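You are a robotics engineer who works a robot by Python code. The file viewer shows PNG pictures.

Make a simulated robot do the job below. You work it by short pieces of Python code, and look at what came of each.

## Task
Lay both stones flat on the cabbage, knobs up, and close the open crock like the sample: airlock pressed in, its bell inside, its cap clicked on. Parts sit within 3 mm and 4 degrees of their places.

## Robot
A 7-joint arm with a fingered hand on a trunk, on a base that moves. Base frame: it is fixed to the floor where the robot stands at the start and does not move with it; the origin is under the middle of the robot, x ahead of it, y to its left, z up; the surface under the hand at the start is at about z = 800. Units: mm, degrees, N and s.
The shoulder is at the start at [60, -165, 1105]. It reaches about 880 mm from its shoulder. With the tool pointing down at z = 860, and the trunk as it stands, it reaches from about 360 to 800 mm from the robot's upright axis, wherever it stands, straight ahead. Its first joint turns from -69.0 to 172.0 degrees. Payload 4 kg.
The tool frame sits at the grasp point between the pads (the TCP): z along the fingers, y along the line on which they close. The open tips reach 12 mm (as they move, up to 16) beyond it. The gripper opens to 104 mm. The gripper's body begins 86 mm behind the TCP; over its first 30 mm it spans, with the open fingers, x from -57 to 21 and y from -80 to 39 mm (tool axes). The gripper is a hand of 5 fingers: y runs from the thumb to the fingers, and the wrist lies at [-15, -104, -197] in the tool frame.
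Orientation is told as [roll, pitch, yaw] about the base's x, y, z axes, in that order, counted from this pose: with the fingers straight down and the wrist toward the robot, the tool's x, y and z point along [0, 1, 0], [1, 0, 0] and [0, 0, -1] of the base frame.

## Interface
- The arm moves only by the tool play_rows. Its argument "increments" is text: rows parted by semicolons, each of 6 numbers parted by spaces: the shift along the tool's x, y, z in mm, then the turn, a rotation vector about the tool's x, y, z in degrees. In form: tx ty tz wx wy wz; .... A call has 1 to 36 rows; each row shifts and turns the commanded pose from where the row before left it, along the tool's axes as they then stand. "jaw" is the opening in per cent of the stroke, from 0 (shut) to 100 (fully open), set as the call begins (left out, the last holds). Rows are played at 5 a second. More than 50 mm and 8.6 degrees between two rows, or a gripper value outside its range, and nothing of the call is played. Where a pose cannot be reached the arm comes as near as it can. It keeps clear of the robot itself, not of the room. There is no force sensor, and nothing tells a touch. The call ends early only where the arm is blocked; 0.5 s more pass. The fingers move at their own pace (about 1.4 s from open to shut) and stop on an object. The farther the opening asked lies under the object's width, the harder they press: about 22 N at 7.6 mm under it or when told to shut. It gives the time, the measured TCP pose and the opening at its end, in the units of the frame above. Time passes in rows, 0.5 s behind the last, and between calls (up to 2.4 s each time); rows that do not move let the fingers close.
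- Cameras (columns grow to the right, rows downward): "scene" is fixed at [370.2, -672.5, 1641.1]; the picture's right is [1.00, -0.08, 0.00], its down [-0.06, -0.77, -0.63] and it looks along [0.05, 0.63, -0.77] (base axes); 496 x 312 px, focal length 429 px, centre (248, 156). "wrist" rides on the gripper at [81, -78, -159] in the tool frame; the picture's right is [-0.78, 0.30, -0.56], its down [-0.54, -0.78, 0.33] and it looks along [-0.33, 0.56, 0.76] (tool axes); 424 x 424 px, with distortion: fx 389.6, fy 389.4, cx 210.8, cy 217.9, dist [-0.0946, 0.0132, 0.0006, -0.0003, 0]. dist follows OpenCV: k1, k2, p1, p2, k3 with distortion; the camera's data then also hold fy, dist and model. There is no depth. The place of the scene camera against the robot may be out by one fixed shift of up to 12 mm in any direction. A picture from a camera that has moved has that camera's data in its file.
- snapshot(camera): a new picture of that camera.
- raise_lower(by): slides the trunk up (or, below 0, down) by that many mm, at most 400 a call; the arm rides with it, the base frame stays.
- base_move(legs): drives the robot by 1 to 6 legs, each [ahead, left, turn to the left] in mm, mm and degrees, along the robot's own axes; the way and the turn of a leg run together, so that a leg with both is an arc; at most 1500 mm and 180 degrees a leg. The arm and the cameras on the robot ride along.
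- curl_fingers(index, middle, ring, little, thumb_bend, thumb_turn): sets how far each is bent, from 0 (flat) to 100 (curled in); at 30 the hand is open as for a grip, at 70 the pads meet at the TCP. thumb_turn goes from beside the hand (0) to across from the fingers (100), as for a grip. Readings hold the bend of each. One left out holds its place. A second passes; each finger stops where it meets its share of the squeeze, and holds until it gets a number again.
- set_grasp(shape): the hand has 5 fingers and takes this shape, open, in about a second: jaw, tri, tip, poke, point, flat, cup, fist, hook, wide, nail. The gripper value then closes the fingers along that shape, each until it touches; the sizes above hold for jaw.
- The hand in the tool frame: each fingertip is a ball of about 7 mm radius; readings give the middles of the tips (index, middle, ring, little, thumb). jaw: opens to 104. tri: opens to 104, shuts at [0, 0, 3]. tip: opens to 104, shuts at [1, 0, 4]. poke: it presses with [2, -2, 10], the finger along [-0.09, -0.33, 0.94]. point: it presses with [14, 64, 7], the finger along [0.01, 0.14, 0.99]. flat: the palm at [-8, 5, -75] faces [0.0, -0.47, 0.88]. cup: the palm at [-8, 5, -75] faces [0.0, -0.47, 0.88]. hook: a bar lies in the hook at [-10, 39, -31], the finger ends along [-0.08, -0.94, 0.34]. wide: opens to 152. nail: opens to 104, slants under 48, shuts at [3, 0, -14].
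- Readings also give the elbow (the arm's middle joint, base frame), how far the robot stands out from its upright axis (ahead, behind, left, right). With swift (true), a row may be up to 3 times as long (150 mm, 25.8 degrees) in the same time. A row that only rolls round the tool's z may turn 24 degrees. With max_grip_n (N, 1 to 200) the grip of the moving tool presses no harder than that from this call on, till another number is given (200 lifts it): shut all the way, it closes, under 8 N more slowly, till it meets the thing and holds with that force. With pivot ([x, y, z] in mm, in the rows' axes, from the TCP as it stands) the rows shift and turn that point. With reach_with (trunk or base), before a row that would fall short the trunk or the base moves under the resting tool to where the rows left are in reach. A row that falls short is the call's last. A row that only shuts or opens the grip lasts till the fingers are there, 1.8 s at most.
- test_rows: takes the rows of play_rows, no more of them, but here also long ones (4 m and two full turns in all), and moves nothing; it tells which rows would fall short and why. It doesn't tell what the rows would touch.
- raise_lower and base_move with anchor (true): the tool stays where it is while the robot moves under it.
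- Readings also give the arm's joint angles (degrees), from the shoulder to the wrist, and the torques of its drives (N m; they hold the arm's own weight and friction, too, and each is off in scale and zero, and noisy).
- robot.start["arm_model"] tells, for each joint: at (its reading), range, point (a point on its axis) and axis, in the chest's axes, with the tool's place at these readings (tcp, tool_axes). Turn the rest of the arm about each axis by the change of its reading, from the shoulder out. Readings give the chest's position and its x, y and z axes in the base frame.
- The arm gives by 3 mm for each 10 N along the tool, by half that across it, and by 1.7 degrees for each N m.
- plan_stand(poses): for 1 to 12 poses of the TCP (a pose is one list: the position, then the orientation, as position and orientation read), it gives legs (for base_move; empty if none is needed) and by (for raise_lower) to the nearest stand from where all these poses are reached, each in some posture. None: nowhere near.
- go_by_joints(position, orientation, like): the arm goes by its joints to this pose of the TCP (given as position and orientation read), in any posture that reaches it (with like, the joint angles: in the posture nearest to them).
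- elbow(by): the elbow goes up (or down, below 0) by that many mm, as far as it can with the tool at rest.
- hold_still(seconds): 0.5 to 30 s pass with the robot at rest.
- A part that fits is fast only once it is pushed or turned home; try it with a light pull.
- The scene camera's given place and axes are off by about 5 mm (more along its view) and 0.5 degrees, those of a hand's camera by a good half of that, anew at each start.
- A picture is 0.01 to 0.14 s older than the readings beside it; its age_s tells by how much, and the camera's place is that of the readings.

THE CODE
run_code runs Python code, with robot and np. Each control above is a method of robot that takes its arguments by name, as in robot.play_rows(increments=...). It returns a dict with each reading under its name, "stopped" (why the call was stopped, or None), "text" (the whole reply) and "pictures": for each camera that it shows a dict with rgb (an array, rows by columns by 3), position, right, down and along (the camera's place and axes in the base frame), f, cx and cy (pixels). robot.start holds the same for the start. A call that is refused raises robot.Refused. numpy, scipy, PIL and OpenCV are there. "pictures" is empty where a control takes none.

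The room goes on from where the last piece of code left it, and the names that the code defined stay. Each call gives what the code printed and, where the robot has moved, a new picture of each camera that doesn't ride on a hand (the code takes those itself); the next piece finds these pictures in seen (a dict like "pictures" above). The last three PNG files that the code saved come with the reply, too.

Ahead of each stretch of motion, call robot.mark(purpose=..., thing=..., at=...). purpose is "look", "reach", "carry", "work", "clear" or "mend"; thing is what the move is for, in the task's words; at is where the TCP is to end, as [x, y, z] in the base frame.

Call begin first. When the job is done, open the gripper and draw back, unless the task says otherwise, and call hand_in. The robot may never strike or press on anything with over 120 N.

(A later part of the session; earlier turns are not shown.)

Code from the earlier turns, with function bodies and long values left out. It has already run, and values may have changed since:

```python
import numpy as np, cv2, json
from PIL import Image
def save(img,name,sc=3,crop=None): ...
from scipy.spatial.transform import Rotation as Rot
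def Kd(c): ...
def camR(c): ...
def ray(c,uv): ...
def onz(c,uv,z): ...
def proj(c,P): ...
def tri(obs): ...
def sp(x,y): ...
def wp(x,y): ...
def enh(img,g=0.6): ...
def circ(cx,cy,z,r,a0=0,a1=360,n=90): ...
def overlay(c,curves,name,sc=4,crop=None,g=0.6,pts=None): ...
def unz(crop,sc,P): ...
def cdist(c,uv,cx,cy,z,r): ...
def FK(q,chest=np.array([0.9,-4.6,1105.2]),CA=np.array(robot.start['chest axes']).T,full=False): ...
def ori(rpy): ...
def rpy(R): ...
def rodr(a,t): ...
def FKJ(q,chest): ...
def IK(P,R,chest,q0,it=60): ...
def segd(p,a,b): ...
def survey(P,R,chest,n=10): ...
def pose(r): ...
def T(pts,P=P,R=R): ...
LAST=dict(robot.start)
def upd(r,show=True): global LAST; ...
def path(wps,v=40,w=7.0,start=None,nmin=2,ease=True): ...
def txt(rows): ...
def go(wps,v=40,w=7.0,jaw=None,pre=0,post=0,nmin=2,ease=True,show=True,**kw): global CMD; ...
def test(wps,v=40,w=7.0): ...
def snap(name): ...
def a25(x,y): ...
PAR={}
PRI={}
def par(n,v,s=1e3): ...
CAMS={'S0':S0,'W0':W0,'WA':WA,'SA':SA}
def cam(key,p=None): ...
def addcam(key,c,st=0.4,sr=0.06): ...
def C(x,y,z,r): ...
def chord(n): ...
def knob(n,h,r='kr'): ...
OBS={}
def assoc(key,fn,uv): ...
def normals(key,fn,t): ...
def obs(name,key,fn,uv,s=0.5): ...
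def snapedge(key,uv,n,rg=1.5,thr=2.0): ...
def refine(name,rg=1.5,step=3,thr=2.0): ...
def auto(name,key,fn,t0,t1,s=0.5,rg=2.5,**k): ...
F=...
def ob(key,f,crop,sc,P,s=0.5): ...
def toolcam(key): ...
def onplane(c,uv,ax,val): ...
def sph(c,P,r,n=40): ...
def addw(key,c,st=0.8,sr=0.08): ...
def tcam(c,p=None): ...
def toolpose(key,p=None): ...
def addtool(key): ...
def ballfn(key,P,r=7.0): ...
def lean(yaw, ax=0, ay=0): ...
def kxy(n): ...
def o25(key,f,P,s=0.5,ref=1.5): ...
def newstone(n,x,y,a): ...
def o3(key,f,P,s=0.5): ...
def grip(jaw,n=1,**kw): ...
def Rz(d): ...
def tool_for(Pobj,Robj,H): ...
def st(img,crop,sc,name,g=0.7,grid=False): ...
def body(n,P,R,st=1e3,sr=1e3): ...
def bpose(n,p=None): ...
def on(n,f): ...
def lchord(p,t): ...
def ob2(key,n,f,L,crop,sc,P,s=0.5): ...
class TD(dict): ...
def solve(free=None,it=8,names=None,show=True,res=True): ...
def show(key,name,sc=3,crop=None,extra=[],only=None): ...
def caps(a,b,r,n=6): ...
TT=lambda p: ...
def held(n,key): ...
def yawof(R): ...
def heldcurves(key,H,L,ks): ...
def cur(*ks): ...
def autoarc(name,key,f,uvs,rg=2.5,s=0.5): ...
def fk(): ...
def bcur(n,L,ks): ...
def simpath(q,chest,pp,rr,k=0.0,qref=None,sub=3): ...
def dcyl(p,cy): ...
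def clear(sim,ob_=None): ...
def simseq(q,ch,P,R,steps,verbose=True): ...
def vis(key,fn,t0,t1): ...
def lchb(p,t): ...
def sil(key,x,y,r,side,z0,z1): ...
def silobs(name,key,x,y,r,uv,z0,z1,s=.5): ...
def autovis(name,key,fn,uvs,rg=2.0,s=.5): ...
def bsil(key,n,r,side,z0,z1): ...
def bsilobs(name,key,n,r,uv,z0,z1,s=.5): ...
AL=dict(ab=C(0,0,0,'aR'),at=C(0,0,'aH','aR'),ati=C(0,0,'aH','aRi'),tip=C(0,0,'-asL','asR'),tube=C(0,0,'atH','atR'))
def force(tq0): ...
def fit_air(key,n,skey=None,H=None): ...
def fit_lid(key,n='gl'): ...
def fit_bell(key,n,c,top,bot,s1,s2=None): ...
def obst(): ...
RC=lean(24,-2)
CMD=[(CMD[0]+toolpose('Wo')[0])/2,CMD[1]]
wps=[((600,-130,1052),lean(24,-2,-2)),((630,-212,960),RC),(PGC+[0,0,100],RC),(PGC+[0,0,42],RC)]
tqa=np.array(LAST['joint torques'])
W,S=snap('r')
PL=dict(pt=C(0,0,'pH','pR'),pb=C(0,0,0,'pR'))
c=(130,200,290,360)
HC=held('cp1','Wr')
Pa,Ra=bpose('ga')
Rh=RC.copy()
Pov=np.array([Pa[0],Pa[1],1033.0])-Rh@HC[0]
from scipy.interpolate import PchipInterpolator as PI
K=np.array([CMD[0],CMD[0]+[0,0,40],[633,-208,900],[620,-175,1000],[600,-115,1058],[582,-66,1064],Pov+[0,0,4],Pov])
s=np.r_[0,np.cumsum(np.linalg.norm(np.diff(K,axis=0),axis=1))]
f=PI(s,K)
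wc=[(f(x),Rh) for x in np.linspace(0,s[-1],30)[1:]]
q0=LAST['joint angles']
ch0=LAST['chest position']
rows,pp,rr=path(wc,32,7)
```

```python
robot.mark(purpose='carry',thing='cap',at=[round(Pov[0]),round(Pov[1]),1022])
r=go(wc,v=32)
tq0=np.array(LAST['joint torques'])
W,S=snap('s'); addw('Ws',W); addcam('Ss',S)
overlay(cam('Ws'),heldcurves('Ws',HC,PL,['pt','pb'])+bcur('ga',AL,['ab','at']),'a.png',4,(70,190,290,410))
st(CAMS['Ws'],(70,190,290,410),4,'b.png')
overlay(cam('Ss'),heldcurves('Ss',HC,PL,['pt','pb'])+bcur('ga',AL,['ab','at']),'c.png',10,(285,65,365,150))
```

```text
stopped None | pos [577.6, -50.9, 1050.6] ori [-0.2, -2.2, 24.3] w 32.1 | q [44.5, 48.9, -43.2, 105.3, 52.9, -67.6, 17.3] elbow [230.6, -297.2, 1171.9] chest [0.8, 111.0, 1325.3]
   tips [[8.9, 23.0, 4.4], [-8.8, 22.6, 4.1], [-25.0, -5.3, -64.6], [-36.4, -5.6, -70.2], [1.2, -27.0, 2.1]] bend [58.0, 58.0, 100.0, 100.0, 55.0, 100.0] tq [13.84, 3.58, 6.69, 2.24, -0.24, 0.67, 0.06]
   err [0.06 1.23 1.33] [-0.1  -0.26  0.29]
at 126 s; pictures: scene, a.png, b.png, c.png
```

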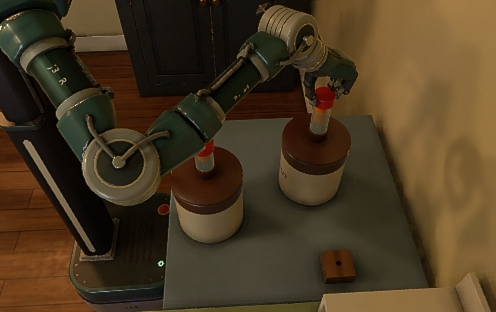

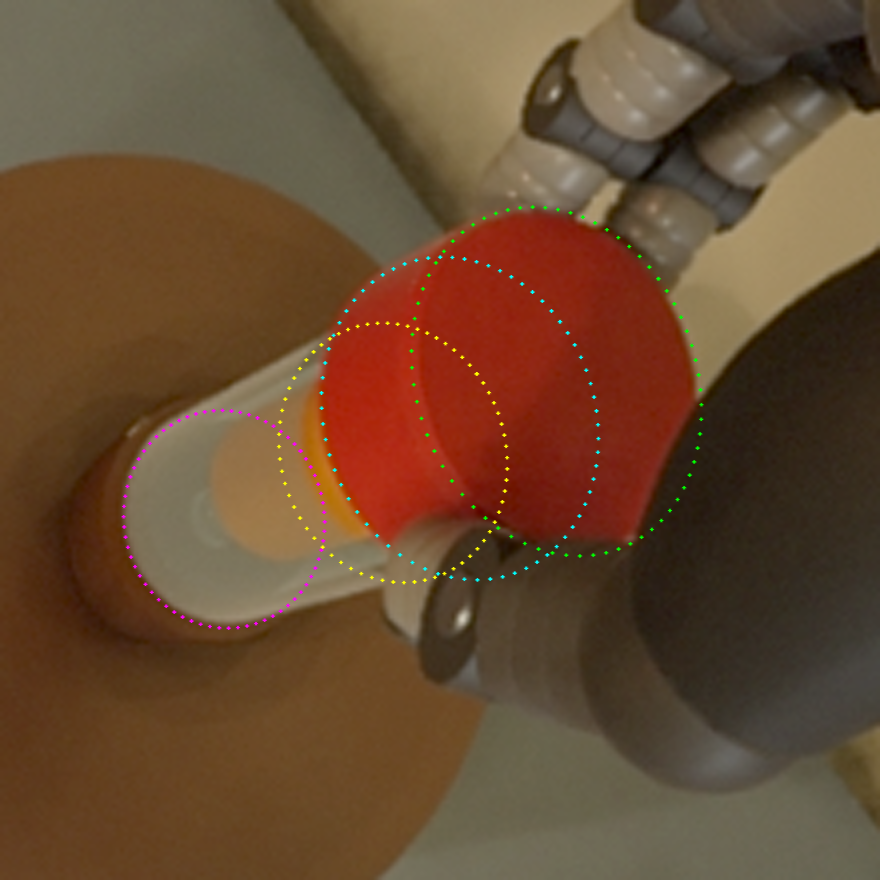

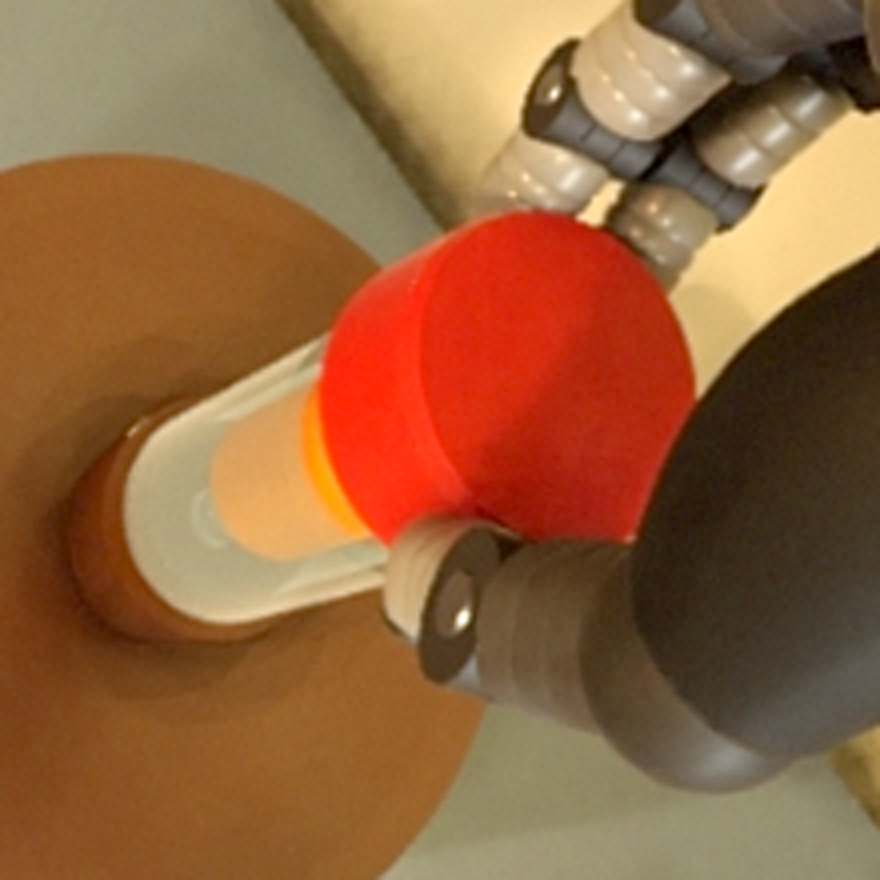

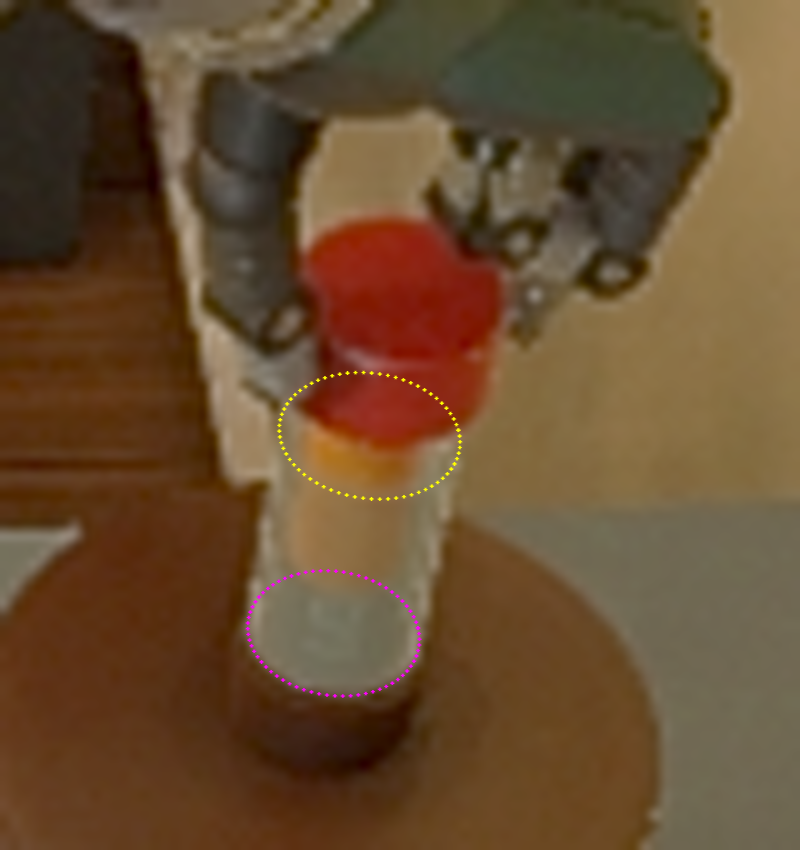

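```python
Pt,Rt=toolpose('Ws')
body('cp2',Pt+Rt@HC[0],Rt@HC[1],st=3,sr=4); PRI['cp2rz']=(0,.01)
c=(70,190,290,410)
ob2('Ws','cp2','pt',PL,c,4,[(490,215),(530,210),(580,220),(630,250),(670,300),(690,355),(695,390)])
obs('Wscp2pt2','Ws',on('cp2',PL['pt']),unz(c,4,[(432,285),(421,330),(420,380),(432,430),(455,475)]),0.8)
ob2('Ws','cp2','pb',PL,c,4,[(365,285),(335,325),(320,380),(325,440),(345,495),(380,540)])
ob2('Ws','ga','ab',AL,c,4,[(165,425),(135,460),(122,510),(133,560),(165,603),(210,623),(250,622)])
bsilobs('Wsgas1','Ws','ga','aR',unz(c,4,[(200,402),(240,381),(280,360),(315,341)]),0,60)
bsilobs('Wsgas2','Ws','ga','aR',unz(c,4,[(280,616),(320,604),(350,595),(378,587)]),0,60)
c2=(285,65,365,150)
ob2('Ss','cp2','pt',PL,c2,10,[(308,258),(335,230),(380,217),(420,220)])
obs('Sscp2pt2','Ss',on('cp2',PL['pt']),unz(c2,10,[(340,342),(380,357),(430,360),(470,347)]),0.8)
ob2('Ss','cp2','pb',PL,c2,10,[(325,428),(360,444),(400,447),(440,438),(475,412)])
ob2('Ss','ga','ab',AL,c2,10,[(255,660),(290,686),(335,696),(385,688),(412,662)])
bsilobs('Ssgas1','Ss','ga','aR',unz(c2,10,[(272,490),(264,530),(256,575),(250,610)]),0,60)
bsilobs('Ssgas2','Ss','ga','aR',unz(c2,10,[(456,480),(447,530),(436,580),(427,620)]),0,60)
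solve(show=('cp2','ga','pR','pH'),res=('Ws','Ss'))
for k in [k for k in OBS if k.startswith('Ws') or k.startswith('Ss')]:
    if 'pt2' not in k: refine(k,1.0)
solve(show=('cp2','ga','pR','pH'),res=('Ws','Ss'))
show('Ws','a.png',4,c); show('Ss','b.png',10,c2,extra=bcur('cp2',PL,['pt','pb']))
Pc,Rc=bpose('cp2');Pa,Ra=bpose('ga');print(Pc,Rc[:,2].round(4),Pa,Ra[:,2].round(4));print(held('cp2','Ws')[0],HC[0],toolpose('Ws')[0])
print(np.degrees(Rc[:2,2]),np.degrees(Ra[:2,2]))
```

```text
3 pR=21.51(0.08)  pH=22.52(0.22)  gax=576.06(0.30)  gay=-52.16(0.38)  gaz=954.39(0.66)  garx=-0.00(0.11)  gary=-0.15(0.15)  garz=-0.00(0.01)  cp2x=576.25(0.48)  cp2y=-51.65(0.43)  cp2z=1032.18(0.72)  cp2rx=1.46(0.71)  cp2ry=1.91(0.65)  cp2rz=0.00(0.01)
Wscp2pt:0.43  Wscp2pt2:0.34  Wscp2pb:0.20  Wsgaab:0.12  Wsgas1:0.26  Wsgas2:0.33  Sscp2pt:0.60  Sscp2pt2:0.58  Sscp2pb:0.15  Ssgaab:0.21  Ssgas1:0.15  Ssgas2:0.29
2 pR=21.49(0.08)  pH=22.66(0.21)  gax=576.02(0.30)  gay=-52.11(0.37)  gaz=954.52(0.66)  garx=0.00(0.11)  gary=-0.17(0.15)  garz=-0.00(0.01)  cp2x=575.54(0.42)  cp2y=-51.41(0.39)  cp2z=1032.61(0.70)  cp2rx=2.38(0.53)  cp2ry=1.44(0.54)  cp2rz=0.00(0.01)
Wscp2pt:0.36  Wscp2pt2:0.29  Wscp2pb:0.17  Wsgaab:0.07  Wsgas1:0.07  Wsgas2:0.05  Sscp2pt:0.58  Sscp2pt2:0.58  Sscp2pb:0.17  Ssgaab:0.10  Ssgas1:0.27  Ssgas2:0.27
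[ 575.54  -51.41 1032.61] [ 0.02 -0.05  1.  ] [576.02 -52.11 954.52] [-0. -0.  1.]
[ 1.12 -1.98 16.83] [ 0.61 -1.94 16.22] [ 577.17  -51.83 1049.51]
[ 1.43 -3.08] [-0.  -0.1]
at 126 s; pictures: a.png, b.png
```

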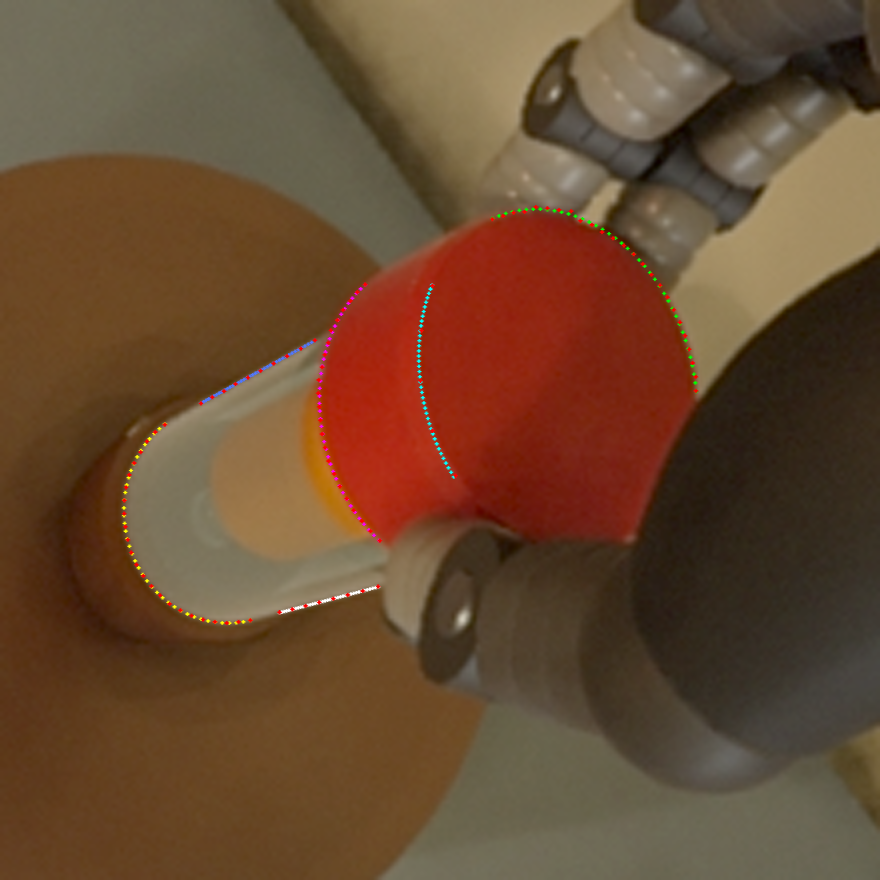

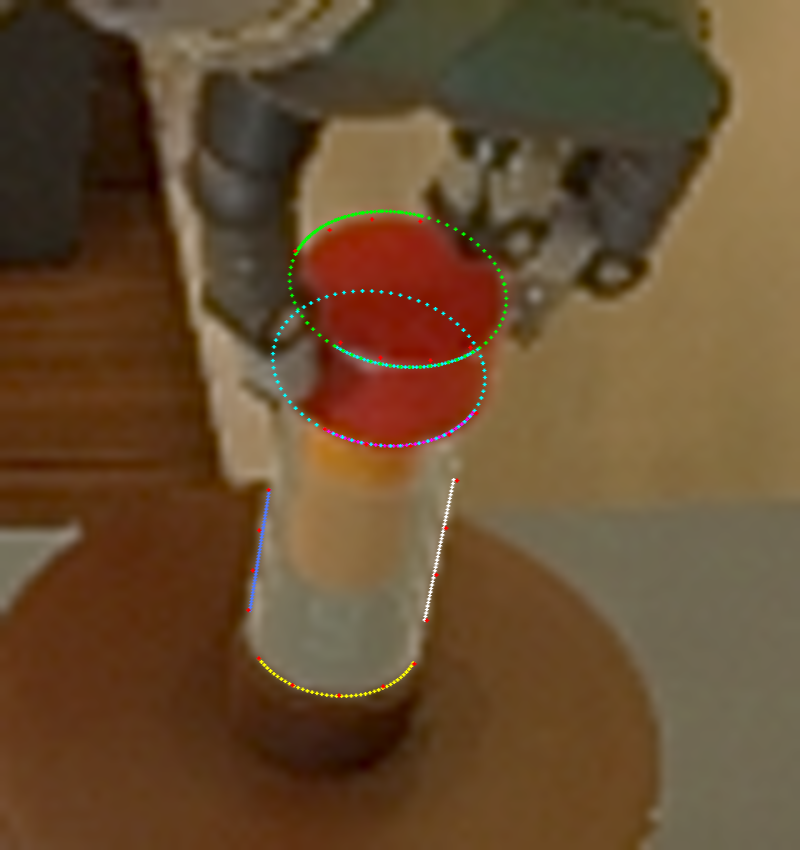

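```python
def chan(key,crop,sc,ch,lo=None,hi=None):
    a=CAMS[key]['rgb'][crop[1]:crop[3],crop[0]:crop[2]].astype(np.float32)
    a=a@np.array(ch,np.float32)
    a=cv2.resize(a,None,fx=sc,fy=sc,interpolation=cv2.INTER_CUBIC)
    lo=np.percentile(a,1) if lo is None else lo; hi=np.percentile(a,99) if hi is None else hi
    return (255*np.clip((a-lo)/(hi-lo),0,1)).astype(np.uint8)
cc=(140,232,255,340)
A=np.hstack([chan(k,cc,6,[.3,.59,.11],10,70) for k in('Wr','Ws')])
Image.fromarray(A).save('a.png')
A=np.hstack([chan(k,cc,6,[1,-1,0]) for k in('Wr','Ws')])
Image.fromarray(A).save('b.png')
c3=(305,80,345,120)
A=np.hstack([chan('Ss',c3,16,[1,-1,0]),chan('Ss',c3,16,[.3,.59,.11])]);Image.fromarray(A).save('c.png')
```

```text
at 126 s; pictures: a.png, b.png, c.png
```

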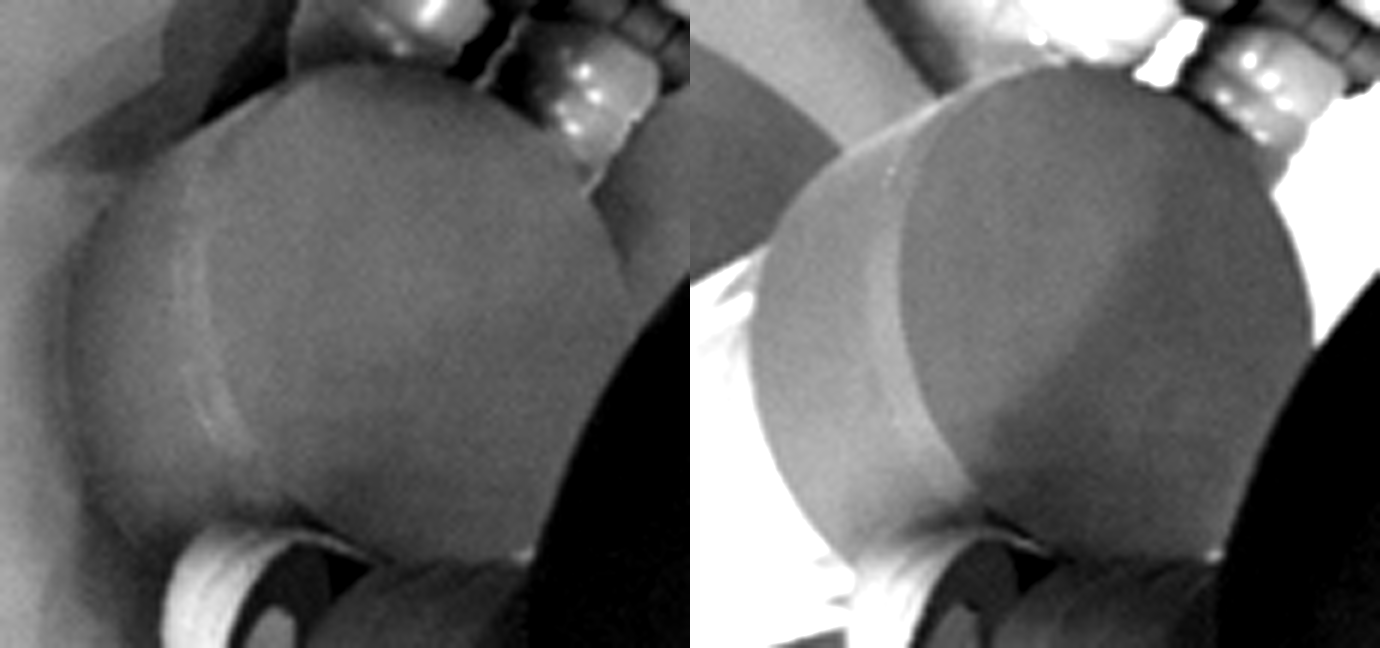

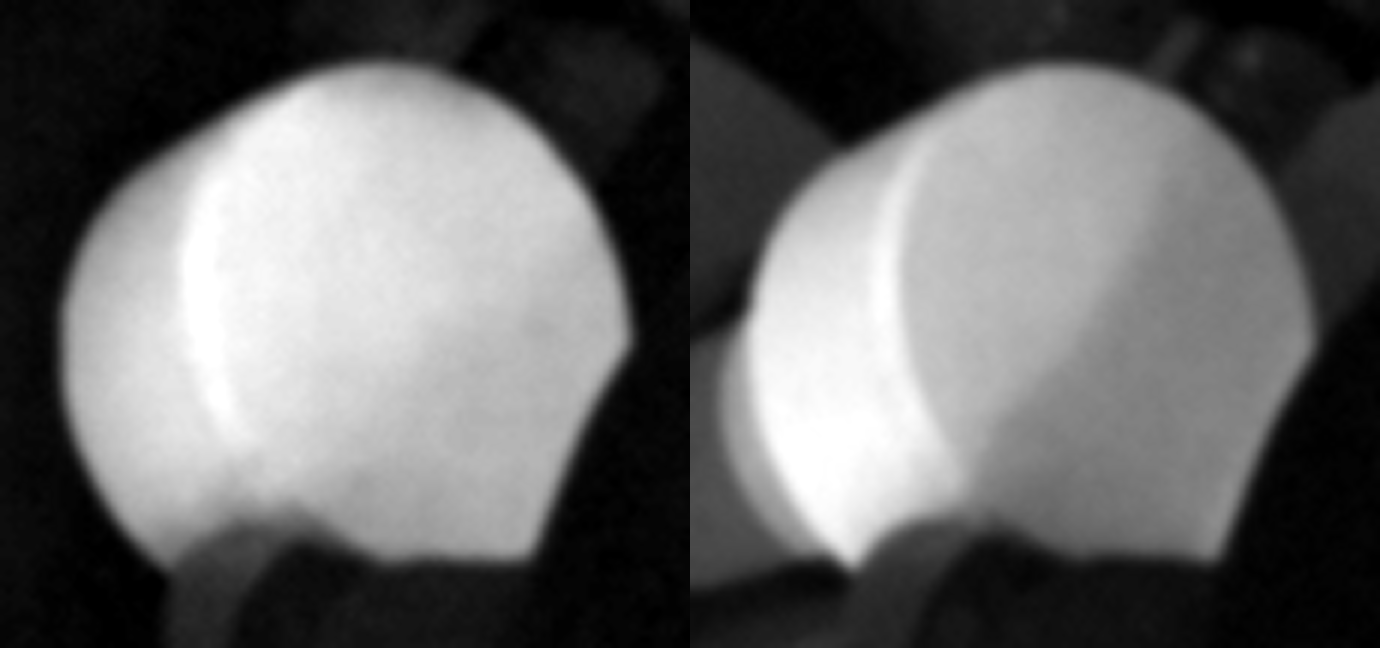

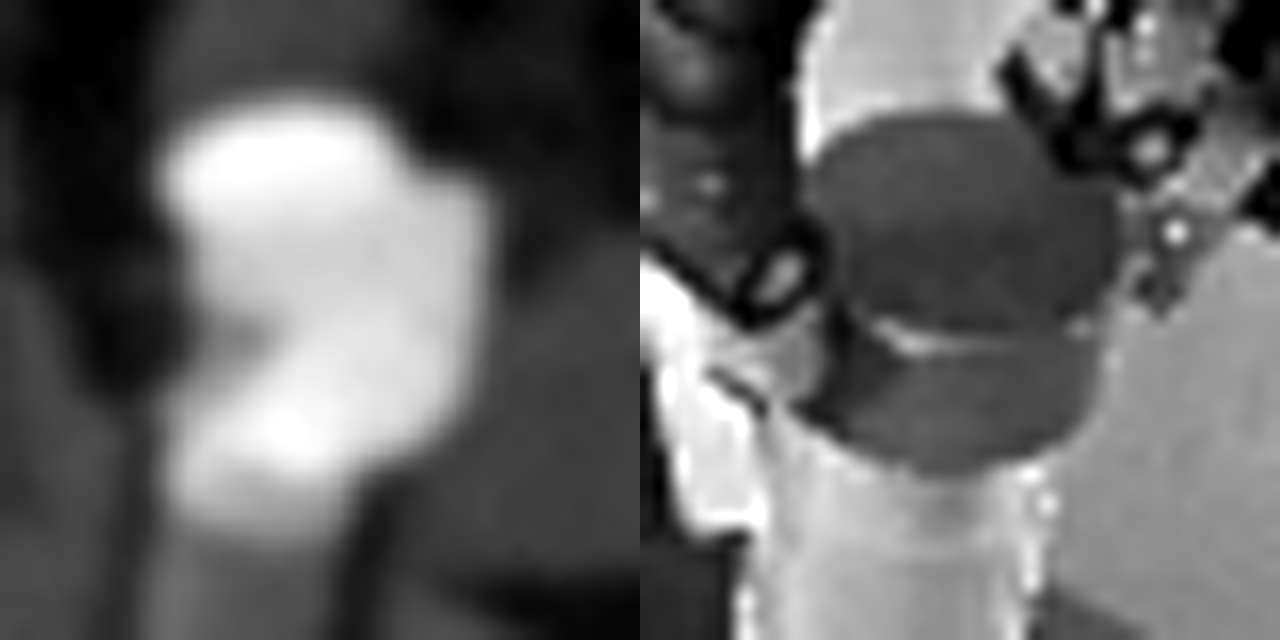

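```python
par('pH2',24.4,1.5);par('pR2',19.5,1.5)
PL['pf']=C(0,0,'pH2','pR2')
F['pf']=C('px','py',None,'pR2') if False else None
def _pf(p,t): return PL['pf'](p,t)+np.array([p['px'],p['py'],p['zT']])
_pf.tr=(0,360);F['pf']=_pf
for k in ('Wscp2pt2','Sscp2pt2','Sscp2pt'): OBS.pop(k,None)
obs('Wscp2pf','Ws',on('cp2',PL['pf']),unz(cc,6,[(935-690,130),(910-690,185),(899-690,260),(903-690,330),(920-690,400),(950-690,460)]),0.4)
obs('Wrcp1pf','Wr',on('cp1',PL['pf']),unz(cc,6,[(213,220),(208,280),(213,340),(232,405)]),0.7)
obs('Sscp2pf','Ss',on('cp2',PL['pf']),unz(c3,16,[(822-640,155),(860-640,122),(920-640,108),(985-640,112)]),0.4)
ob2('Ss','cp2','pb',PL,c3,16,[(805-640,422),(850-640,452),(900-640,468),(1000-640,468),(1050-640,448),(1085-640,410)],0.4)
bsilobs('Sscp2s','Ss','cp2','pR',unz(c3,16,[(1120-640,230),(1113-640,280),(1106-640,330),(1099-640,375)]),0,22,0.5)
bsilobs('Wscp2s','Ws','cp2','pR',unz(cc,6,[(850-690,150),(880-690,133),(910-690,116),(940-690,100)]),0,22,0.7)
bsilobs('Wrcp1s','Wr','cp1','pR',unz(cc,6,[(165,152),(195,134),(225,116),(255,100)]),0,22,0.7)
solve(show=('cp2','cp1','ga','pR','pH'),res=('Ws','Ss','Wr'))
refine('Wscp2pf',1.0)
solve(show=('cp2','cp1','ga','pR','pH'),res=('Ws','Ss','Wr'))
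show('Ws','a.png',7,cc,extra=bcur('cp2',PL,['pt','pf'])); show('Ss','b.png',16,c3,extra=bcur('cp2',PL,['pt','pb']))
Pc,Rc=bpose('cp2');Pa,Ra=bpose('ga');print(Pc,Pa);print(held('cp2','Ws')[0],held('cp1','Wr')[0],toolpose('Ws')[0])
print(np.degrees(Rc[:2,2]),np.degrees(bpose('cp1')[1][:2,2]),np.degrees(Ra[:2,2]))
```

```text
6 pR=21.52(0.07)  pH=22.48(0.22)  gax=576.02(0.30)  gay=-52.09(0.37)  gaz=954.45(0.65)  garx=0.01(0.11)  gary=-0.16(0.15)  garz=-0.00(0.01)  cp1x=636.36(0.84)  cp1y=-217.14(0.76)  cp1z=761.14(0.46)  cp1rx=0.75(0.57)  cp1ry=0.07(0.87)  cp1rz=0.00(0.01)  cp2x=575.96(0.43)  cp2y=-51.51(0.39)  cp2z=1032.29(0.68)  cp2rx=1.26(0.55)  cp2ry=0.25(0.82)  cp2rz=0.00(0.01)  pH2=22.59(0.53)  pR2=20.80(0.29)
Wrcp1pt:0.34  Wrcp1pb:0.12  Wscp2pt:0.43  Wscp2pb:0.13  Wsgaab:0.07  Wsgas1:0.06  Wsgas2:0.05  Sscp2pb:0.08  Ssgaab:0.10  Ssgas1:0.26  Ssgas2:0.29  Wscp2pf:0.63  Wrcp1pf:0.17  Sscp2pf:0.41  Sscp2s:0.46  Wscp2s:0.61  Wrcp1s:0.38
3 pR=21.52(0.07)  pH=22.48(0.22)  gax=576.02(0.30)  gay=-52.09(0.37)  gaz=954.49(0.65)  garx=0.01(0.11)  gary=-0.16(0.15)  garz=-0.00(0.01)  cp1x=636.47(0.84)  cp1y=-217.16(0.76)  cp1z=761.11(0.46)  cp1rx=0.56(0.57)  cp1ry=-0.36(0.85)  cp1rz=-0.00(0.01)  cp2x=575.91(0.42)  cp2y=-51.60(0.38)  cp2z=1032.30(0.68)  cp2rx=0.63(0.49)  cp2ry=0.55(0.76)  cp2rz=0.00(0.01)  pH2=22.75(0.52)  pR2=20.66(0.24)
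Wrcp1pt:0.35  Wrcp1pb:0.12  Wscp2pt:0.50  Wscp2pb:0.14  Wsgaab:0.08  Wsgas1:0.07  Wsgas2:0.05  Sscp2pb:0.08  Ssgaab:0.10  Ssgas1:0.26  Ssgas2:0.29  Wscp2pf:0.18  Wrcp1pf:0.16  Sscp2pf:0.39  Sscp2s:0.47  Wscp2s:0.59  Wrcp1s:0.35
[ 575.91  -51.6  1032.3 ] [576.02 -52.09 954.49]
[ 0.76 -1.71 17.14] [ 0.5  -1.72 16.45] [ 577.13  -51.81 1049.5 ]
[ 0.54 -1.33] [-0.36 -0.56] [ 0.  -0.1]
at 126 s; pictures: a.png, b.png
```

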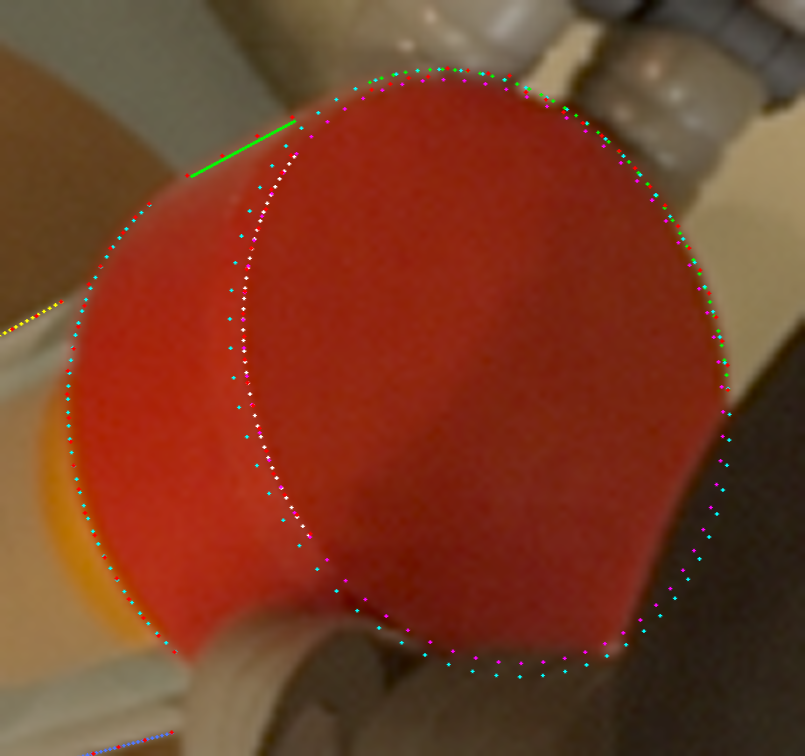

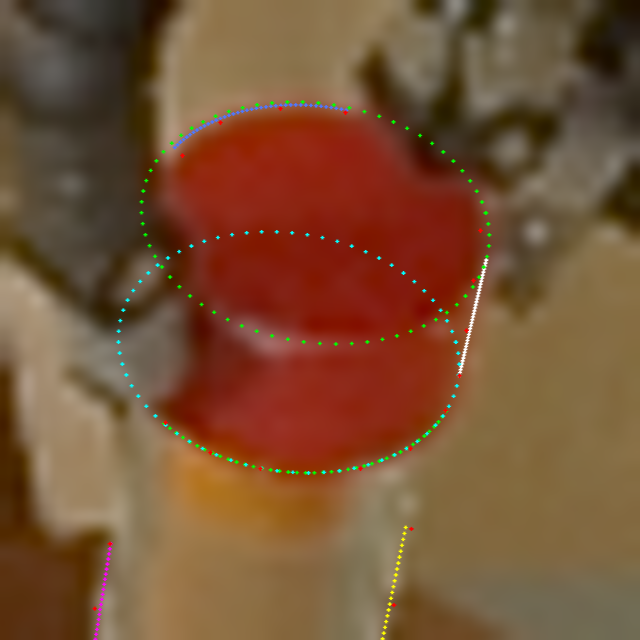

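```python
dR=Rot.from_rotvec([-1.0,-0.35,0],degrees=True).as_matrix()
Rn=dR@CMD[1]
lever=CMD[0]-Pc   # commanded TCP minus cap bottom
def tcp_at(z): return np.array([Pa[0],Pa[1],z])+dR@lever
print(tcp_at(1006.1))
robot.mark(purpose='carry',thing='cap',at=tcp_at(1012).round().tolist())
r=go([(tcp_at(1027),Rn),(tcp_at(1012.0),Rn)],v=7)
tq1=np.array(LAST['joint torques']);print(force(tq0))
W,S=snap('t'); addw('Wt',W); addcam('St',S)
HC2=held('cp2','Ws')
overlay(cam('Wt'),heldcurves('Wt',HC2,PL,['pf','pb'])+bcur('ga',AL,['ab','at']),'a.png',4,(70,190,290,410))
st(CAMS['St'],(285,65,365,150),10,'b.png')
```

```text
[ 577.54  -52.32 1023.09]
stopped None | pos [577.3, -52.3, 1029.6] ori [-1.2, -2.1, 24.4] w 31.9 | q [42.8, 48.4, -44.2, 104.5, 50.5, -65.7, 17.1] elbow [228.1, -294.7, 1161.3] chest [0.1, 111.6, 1324.7]
   tips [[8.9, 23.0, 4.4], [-8.7, 24.0, 4.4], [-25.0, -5.3, -64.6], [-36.4, -5.6, -70.2], [-0.2, -26.3, 2.5]] bend [58.0, 57.0, 100.0, 100.0, 55.0, 100.0] tq [12.82, 3.41, 6.05, 0.99, -0.28, 0.55, 0.05]
   err [-0.24  0.02  0.61] [-0.05 -0.23  0.36]
[-1.38 -0.16  2.95]
at 127 s; pictures: scene, a.png, b.png
```

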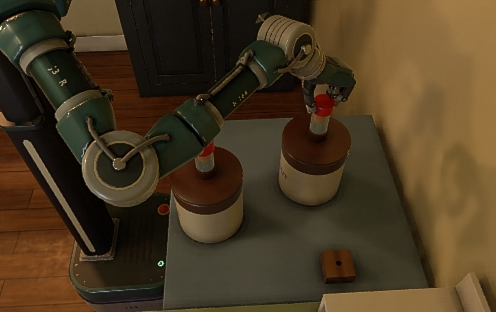

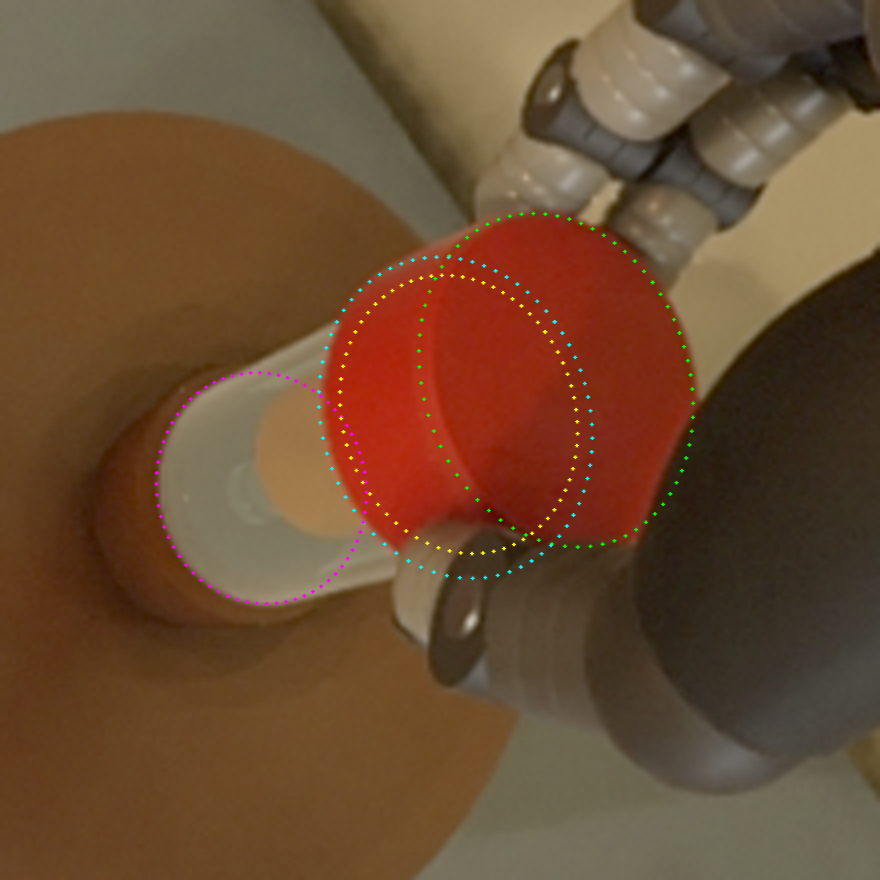

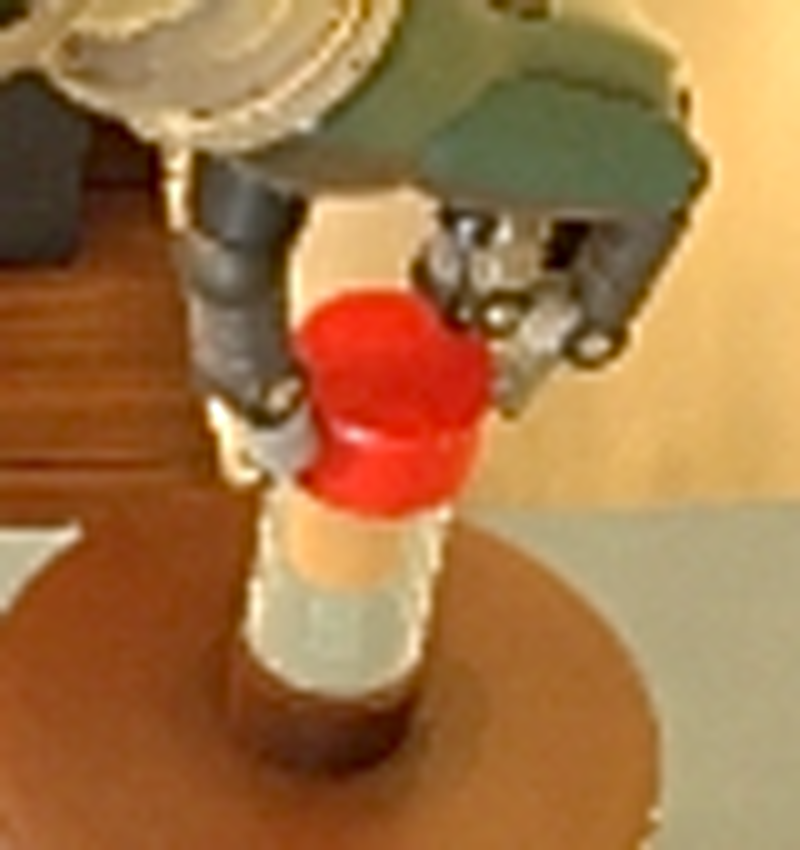

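```python
def fitcap(n,kw,ks,src=('cp2','Ws','Ss'),ga='ga',init=None,verbose=True):
    Pt,Rt=toolpose(kw)
    P0,R0=init or (Pt+Rt@HC2[0],Rt@HC2[1])
    body(n,P0,R0,st=4,sr=4); PRI[n+'rz']=(0,.01)
    new=[]
    for key,skey in((kw,src[1]),(ks,src[2])):
        for f in('pt','pb','pf'):
            o=OBS.get(skey+src[0]+f)
            if o is None: continue
            t=np.degrees(np.unwrap(np.radians(assoc(skey,o['fn'],o['uv'])))); t=np.linspace(t.min()+2,t.max()-2,10)
            fn=on(n,PL[f]); obs(key+n+f,key,fn,proj(cam(key),fn(PAR,t)),0.5); new.append(key+n+f)
    return new
new=fitcap('cp3','Wt','St')
# airlock anchors in these pictures
for key,skey in(('Wt','Ws'),('St','Ss')):
    o=OBS[skey+'gaab'];t=np.degrees(np.unwrap(np.radians(assoc(skey,o['fn'],o['uv'])))); t=np.linspace(t.min(),t.max(),10)
    obs(key+'gaab',key,o['fn'],proj(cam(key),o['fn'](PAR,t)),0.5); new.append(key+'gaab')
bsilobs('Wtgas1','Wt','ga','aR',unz(c,4,[(240,375),(270,358),(300,341),(322,329)]),0,60)
bsilobs('Wtgas2','Wt','ga','aR',unz(c,4,[(320,597),(345,590),(370,583),(388,578)]),0,60); new+=['Wtgas1','Wtgas2']
for rg in(3,1.5,1.0):
    for k in new: refine(k,rg if 'cp3' in k else 1.0)
    solve(show=('cp3','ga'),res=('Wt','St'))
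show('Wt','a.png',4,c,extra=bcur('cp3',PL,['pb'])); show('St','b.png',16,(303,85,345,140),extra=bcur('cp3',PL,['pt','pb']))
Pc,Rc=bpose('cp3');Pa,Ra=bpose('ga');print(Pc,Pa,Pc-Pa);print(held('cp3','Wt')[0],HC2[0],toolpose('Wt')[0])
print(np.degrees(Rc[:2,2]))
```

```text
4 gax=576.00(0.29)  gay=-52.15(0.35)  gaz=954.58(0.63)  garx=0.00(0.11)  gary=-0.17(0.15)  garz=-0.00(0.01)  cp3x=576.47(0.45)  cp3y=-52.01(0.38)  cp3z=1012.80(0.69)  cp3rx=2.81(0.56)  cp3ry=1.64(0.70)  cp3rz=-0.00(0.01)
Wtcp3pt:1.14  Wtcp3pb:0.34  Wtcp3pf:1.24  Stcp3pb:0.13  Stcp3pf:0.16  Wtgaab:0.08  Stgaab:0.13  Wtgas1:0.12  Wtgas2:0.10
2 gax=576.01(0.29)  gay=-52.13(0.35)  gaz=954.55(0.63)  garx=0.00(0.11)  gary=-0.16(0.15)  garz=-0.00(0.01)  cp3x=576.44(0.45)  cp3y=-52.16(0.37)  cp3z=1012.72(0.69)  cp3rx=2.68(0.50)  cp3ry=1.73(0.69)  cp3rz=-0.00(0.01)
Wtcp3pt:0.42  Wtcp3pb:0.32  Wtcp3pf:0.12  Stcp3pb:0.13  Stcp3pf:0.10  Wtgaab:0.08  Stgaab:0.13  Wtgas1:0.08  Wtgas2:0.09
1 gax=576.02(0.29)  gay=-52.13(0.35)  gaz=954.55(0.63)  garx=0.00(0.11)  gary=-0.16(0.15)  garz=-0.00(0.01)  cp3x=576.43(0.45)  cp3y=-52.20(0.37)  cp3z=1012.76(0.69)  cp3rx=2.60(0.50)  cp3ry=1.68(0.69)  cp3rz=-0.00(0.01)
Wtcp3pt:0.40  Wtcp3pb:0.19  Wtcp3pf:0.14  Stcp3pb:0.14  Stcp3pf:0.12  Wtgaab:0.07  Stgaab:0.13  Wtgas1:0.10  Wtgas2:0.10
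[ 576.43  -52.2  1012.76] [576.02 -52.13 954.55] [ 0.41 -0.07 58.21]
[ 0.87 -1.69 16.99] [ 0.76 -1.71 17.14] [ 577.6   -52.21 1029.82]
[ 1.92 -2.91]
at 127 s; pictures: a.png, b.png
```

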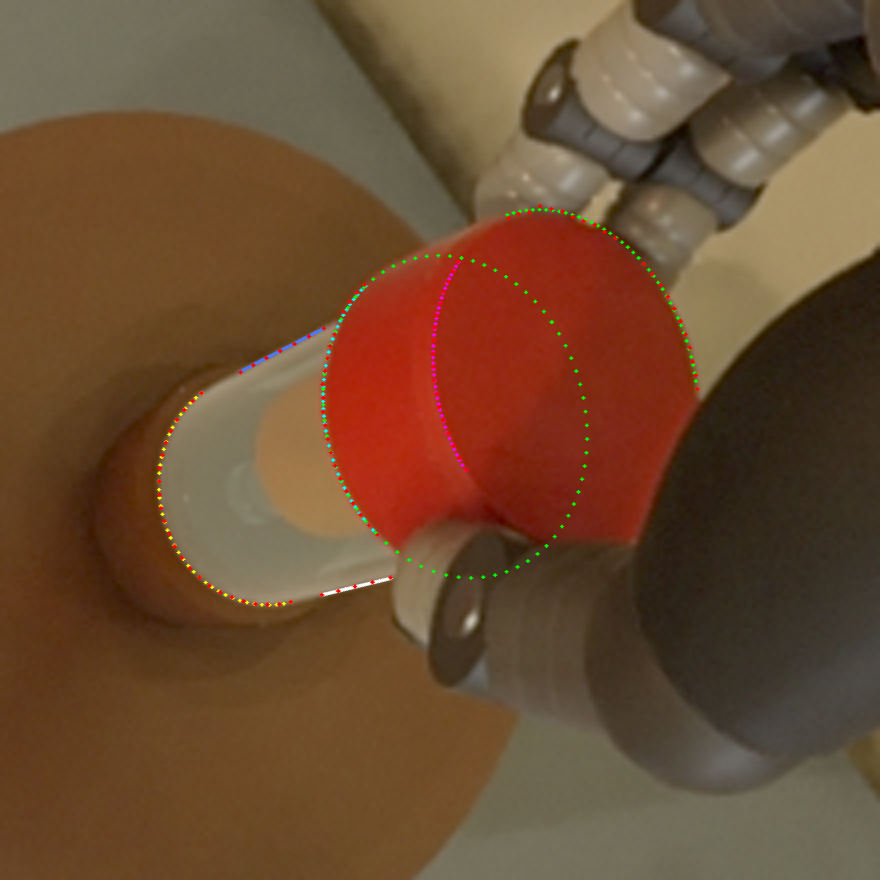

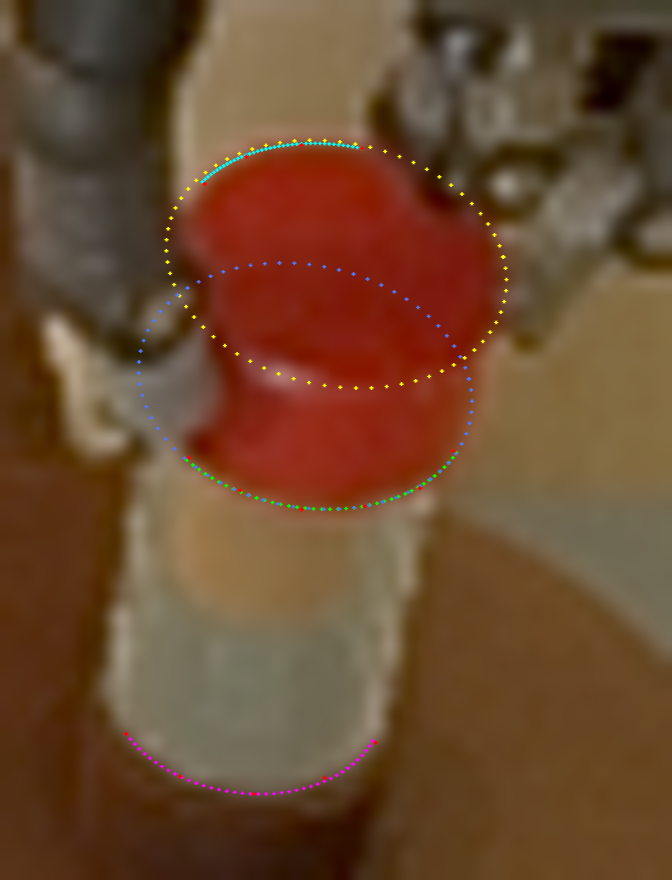

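```python
def avg(camn,n=8):
    L=[robot.snapshot(camera=camn)['pictures'][camn] for _ in range(n)]
    return np.mean([l['rgb'].astype(float) for l in L],0),L
aw,Lw=avg('wrist');as_,Ls=avg('scene')
print([np.abs(l['rgb'].astype(float)-aw).mean().round(2) for l in Lw])
CAMS['tmpw']=dict(CAMS['Wt'],rgb=aw);CAMS['tmps']=dict(CAMS['St'],rgb=as_)
c4=(303,88,343,140)
A=np.hstack([chan('tmps',c4,16,[.3,.59,.11]),chan('Ss',c4,16,[.3,.59,.11])]);Image.fromarray(A).save('a.png')
Image.fromarray(chan('tmpw',(100,230,255,350),7,[.3,.59,.11],10,110)).save('b.png')
del CAMS['tmpw'],CAMS['tmps']
print({k:round(PAR[k],2) for k in PAR if k.startswith('a') or k.startswith('b')})
```

```text
[np.float64(0.91), np.float64(0.58), np.float64(0.61), np.float64(0.69), np.float64(4.22), np.float64(1.8), np.float64(2.14), np.float64(0.71)]
{'bx': 454.17, 'by': -103.57, 'bR': 12.22, 'bH': 43.45, 'ax': 596.22, 'ay': -292.87, 'aR': 18.52, 'ab': 33.47, 'aH': 59.63, 'aRi': 15.47, 'atR': 4.87, 'atH': 64.75, 'asL': 25.83, 'asR': 4.37, 'b1x': 454.7, 'b1y': -106.41, 'b1z': 761.22, 'b1rx': -0.1, 'b1ry': 0.42, 'b1rz': -0.0, 'b2x': 578.29, 'b2y': -51.98, 'b2z': 1026.24, 'b2rx': -0.91, 'b2ry': -1.3, 'b2rz': -0.0, 'b3x': 575.54, 'b3y': -50.74, 'b3z': 978.75, 'b3rx': 0.07, 'b3ry': -0.08, 'b3rz': 0.0}
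at 127 s; pictures: a.png, b.png
```

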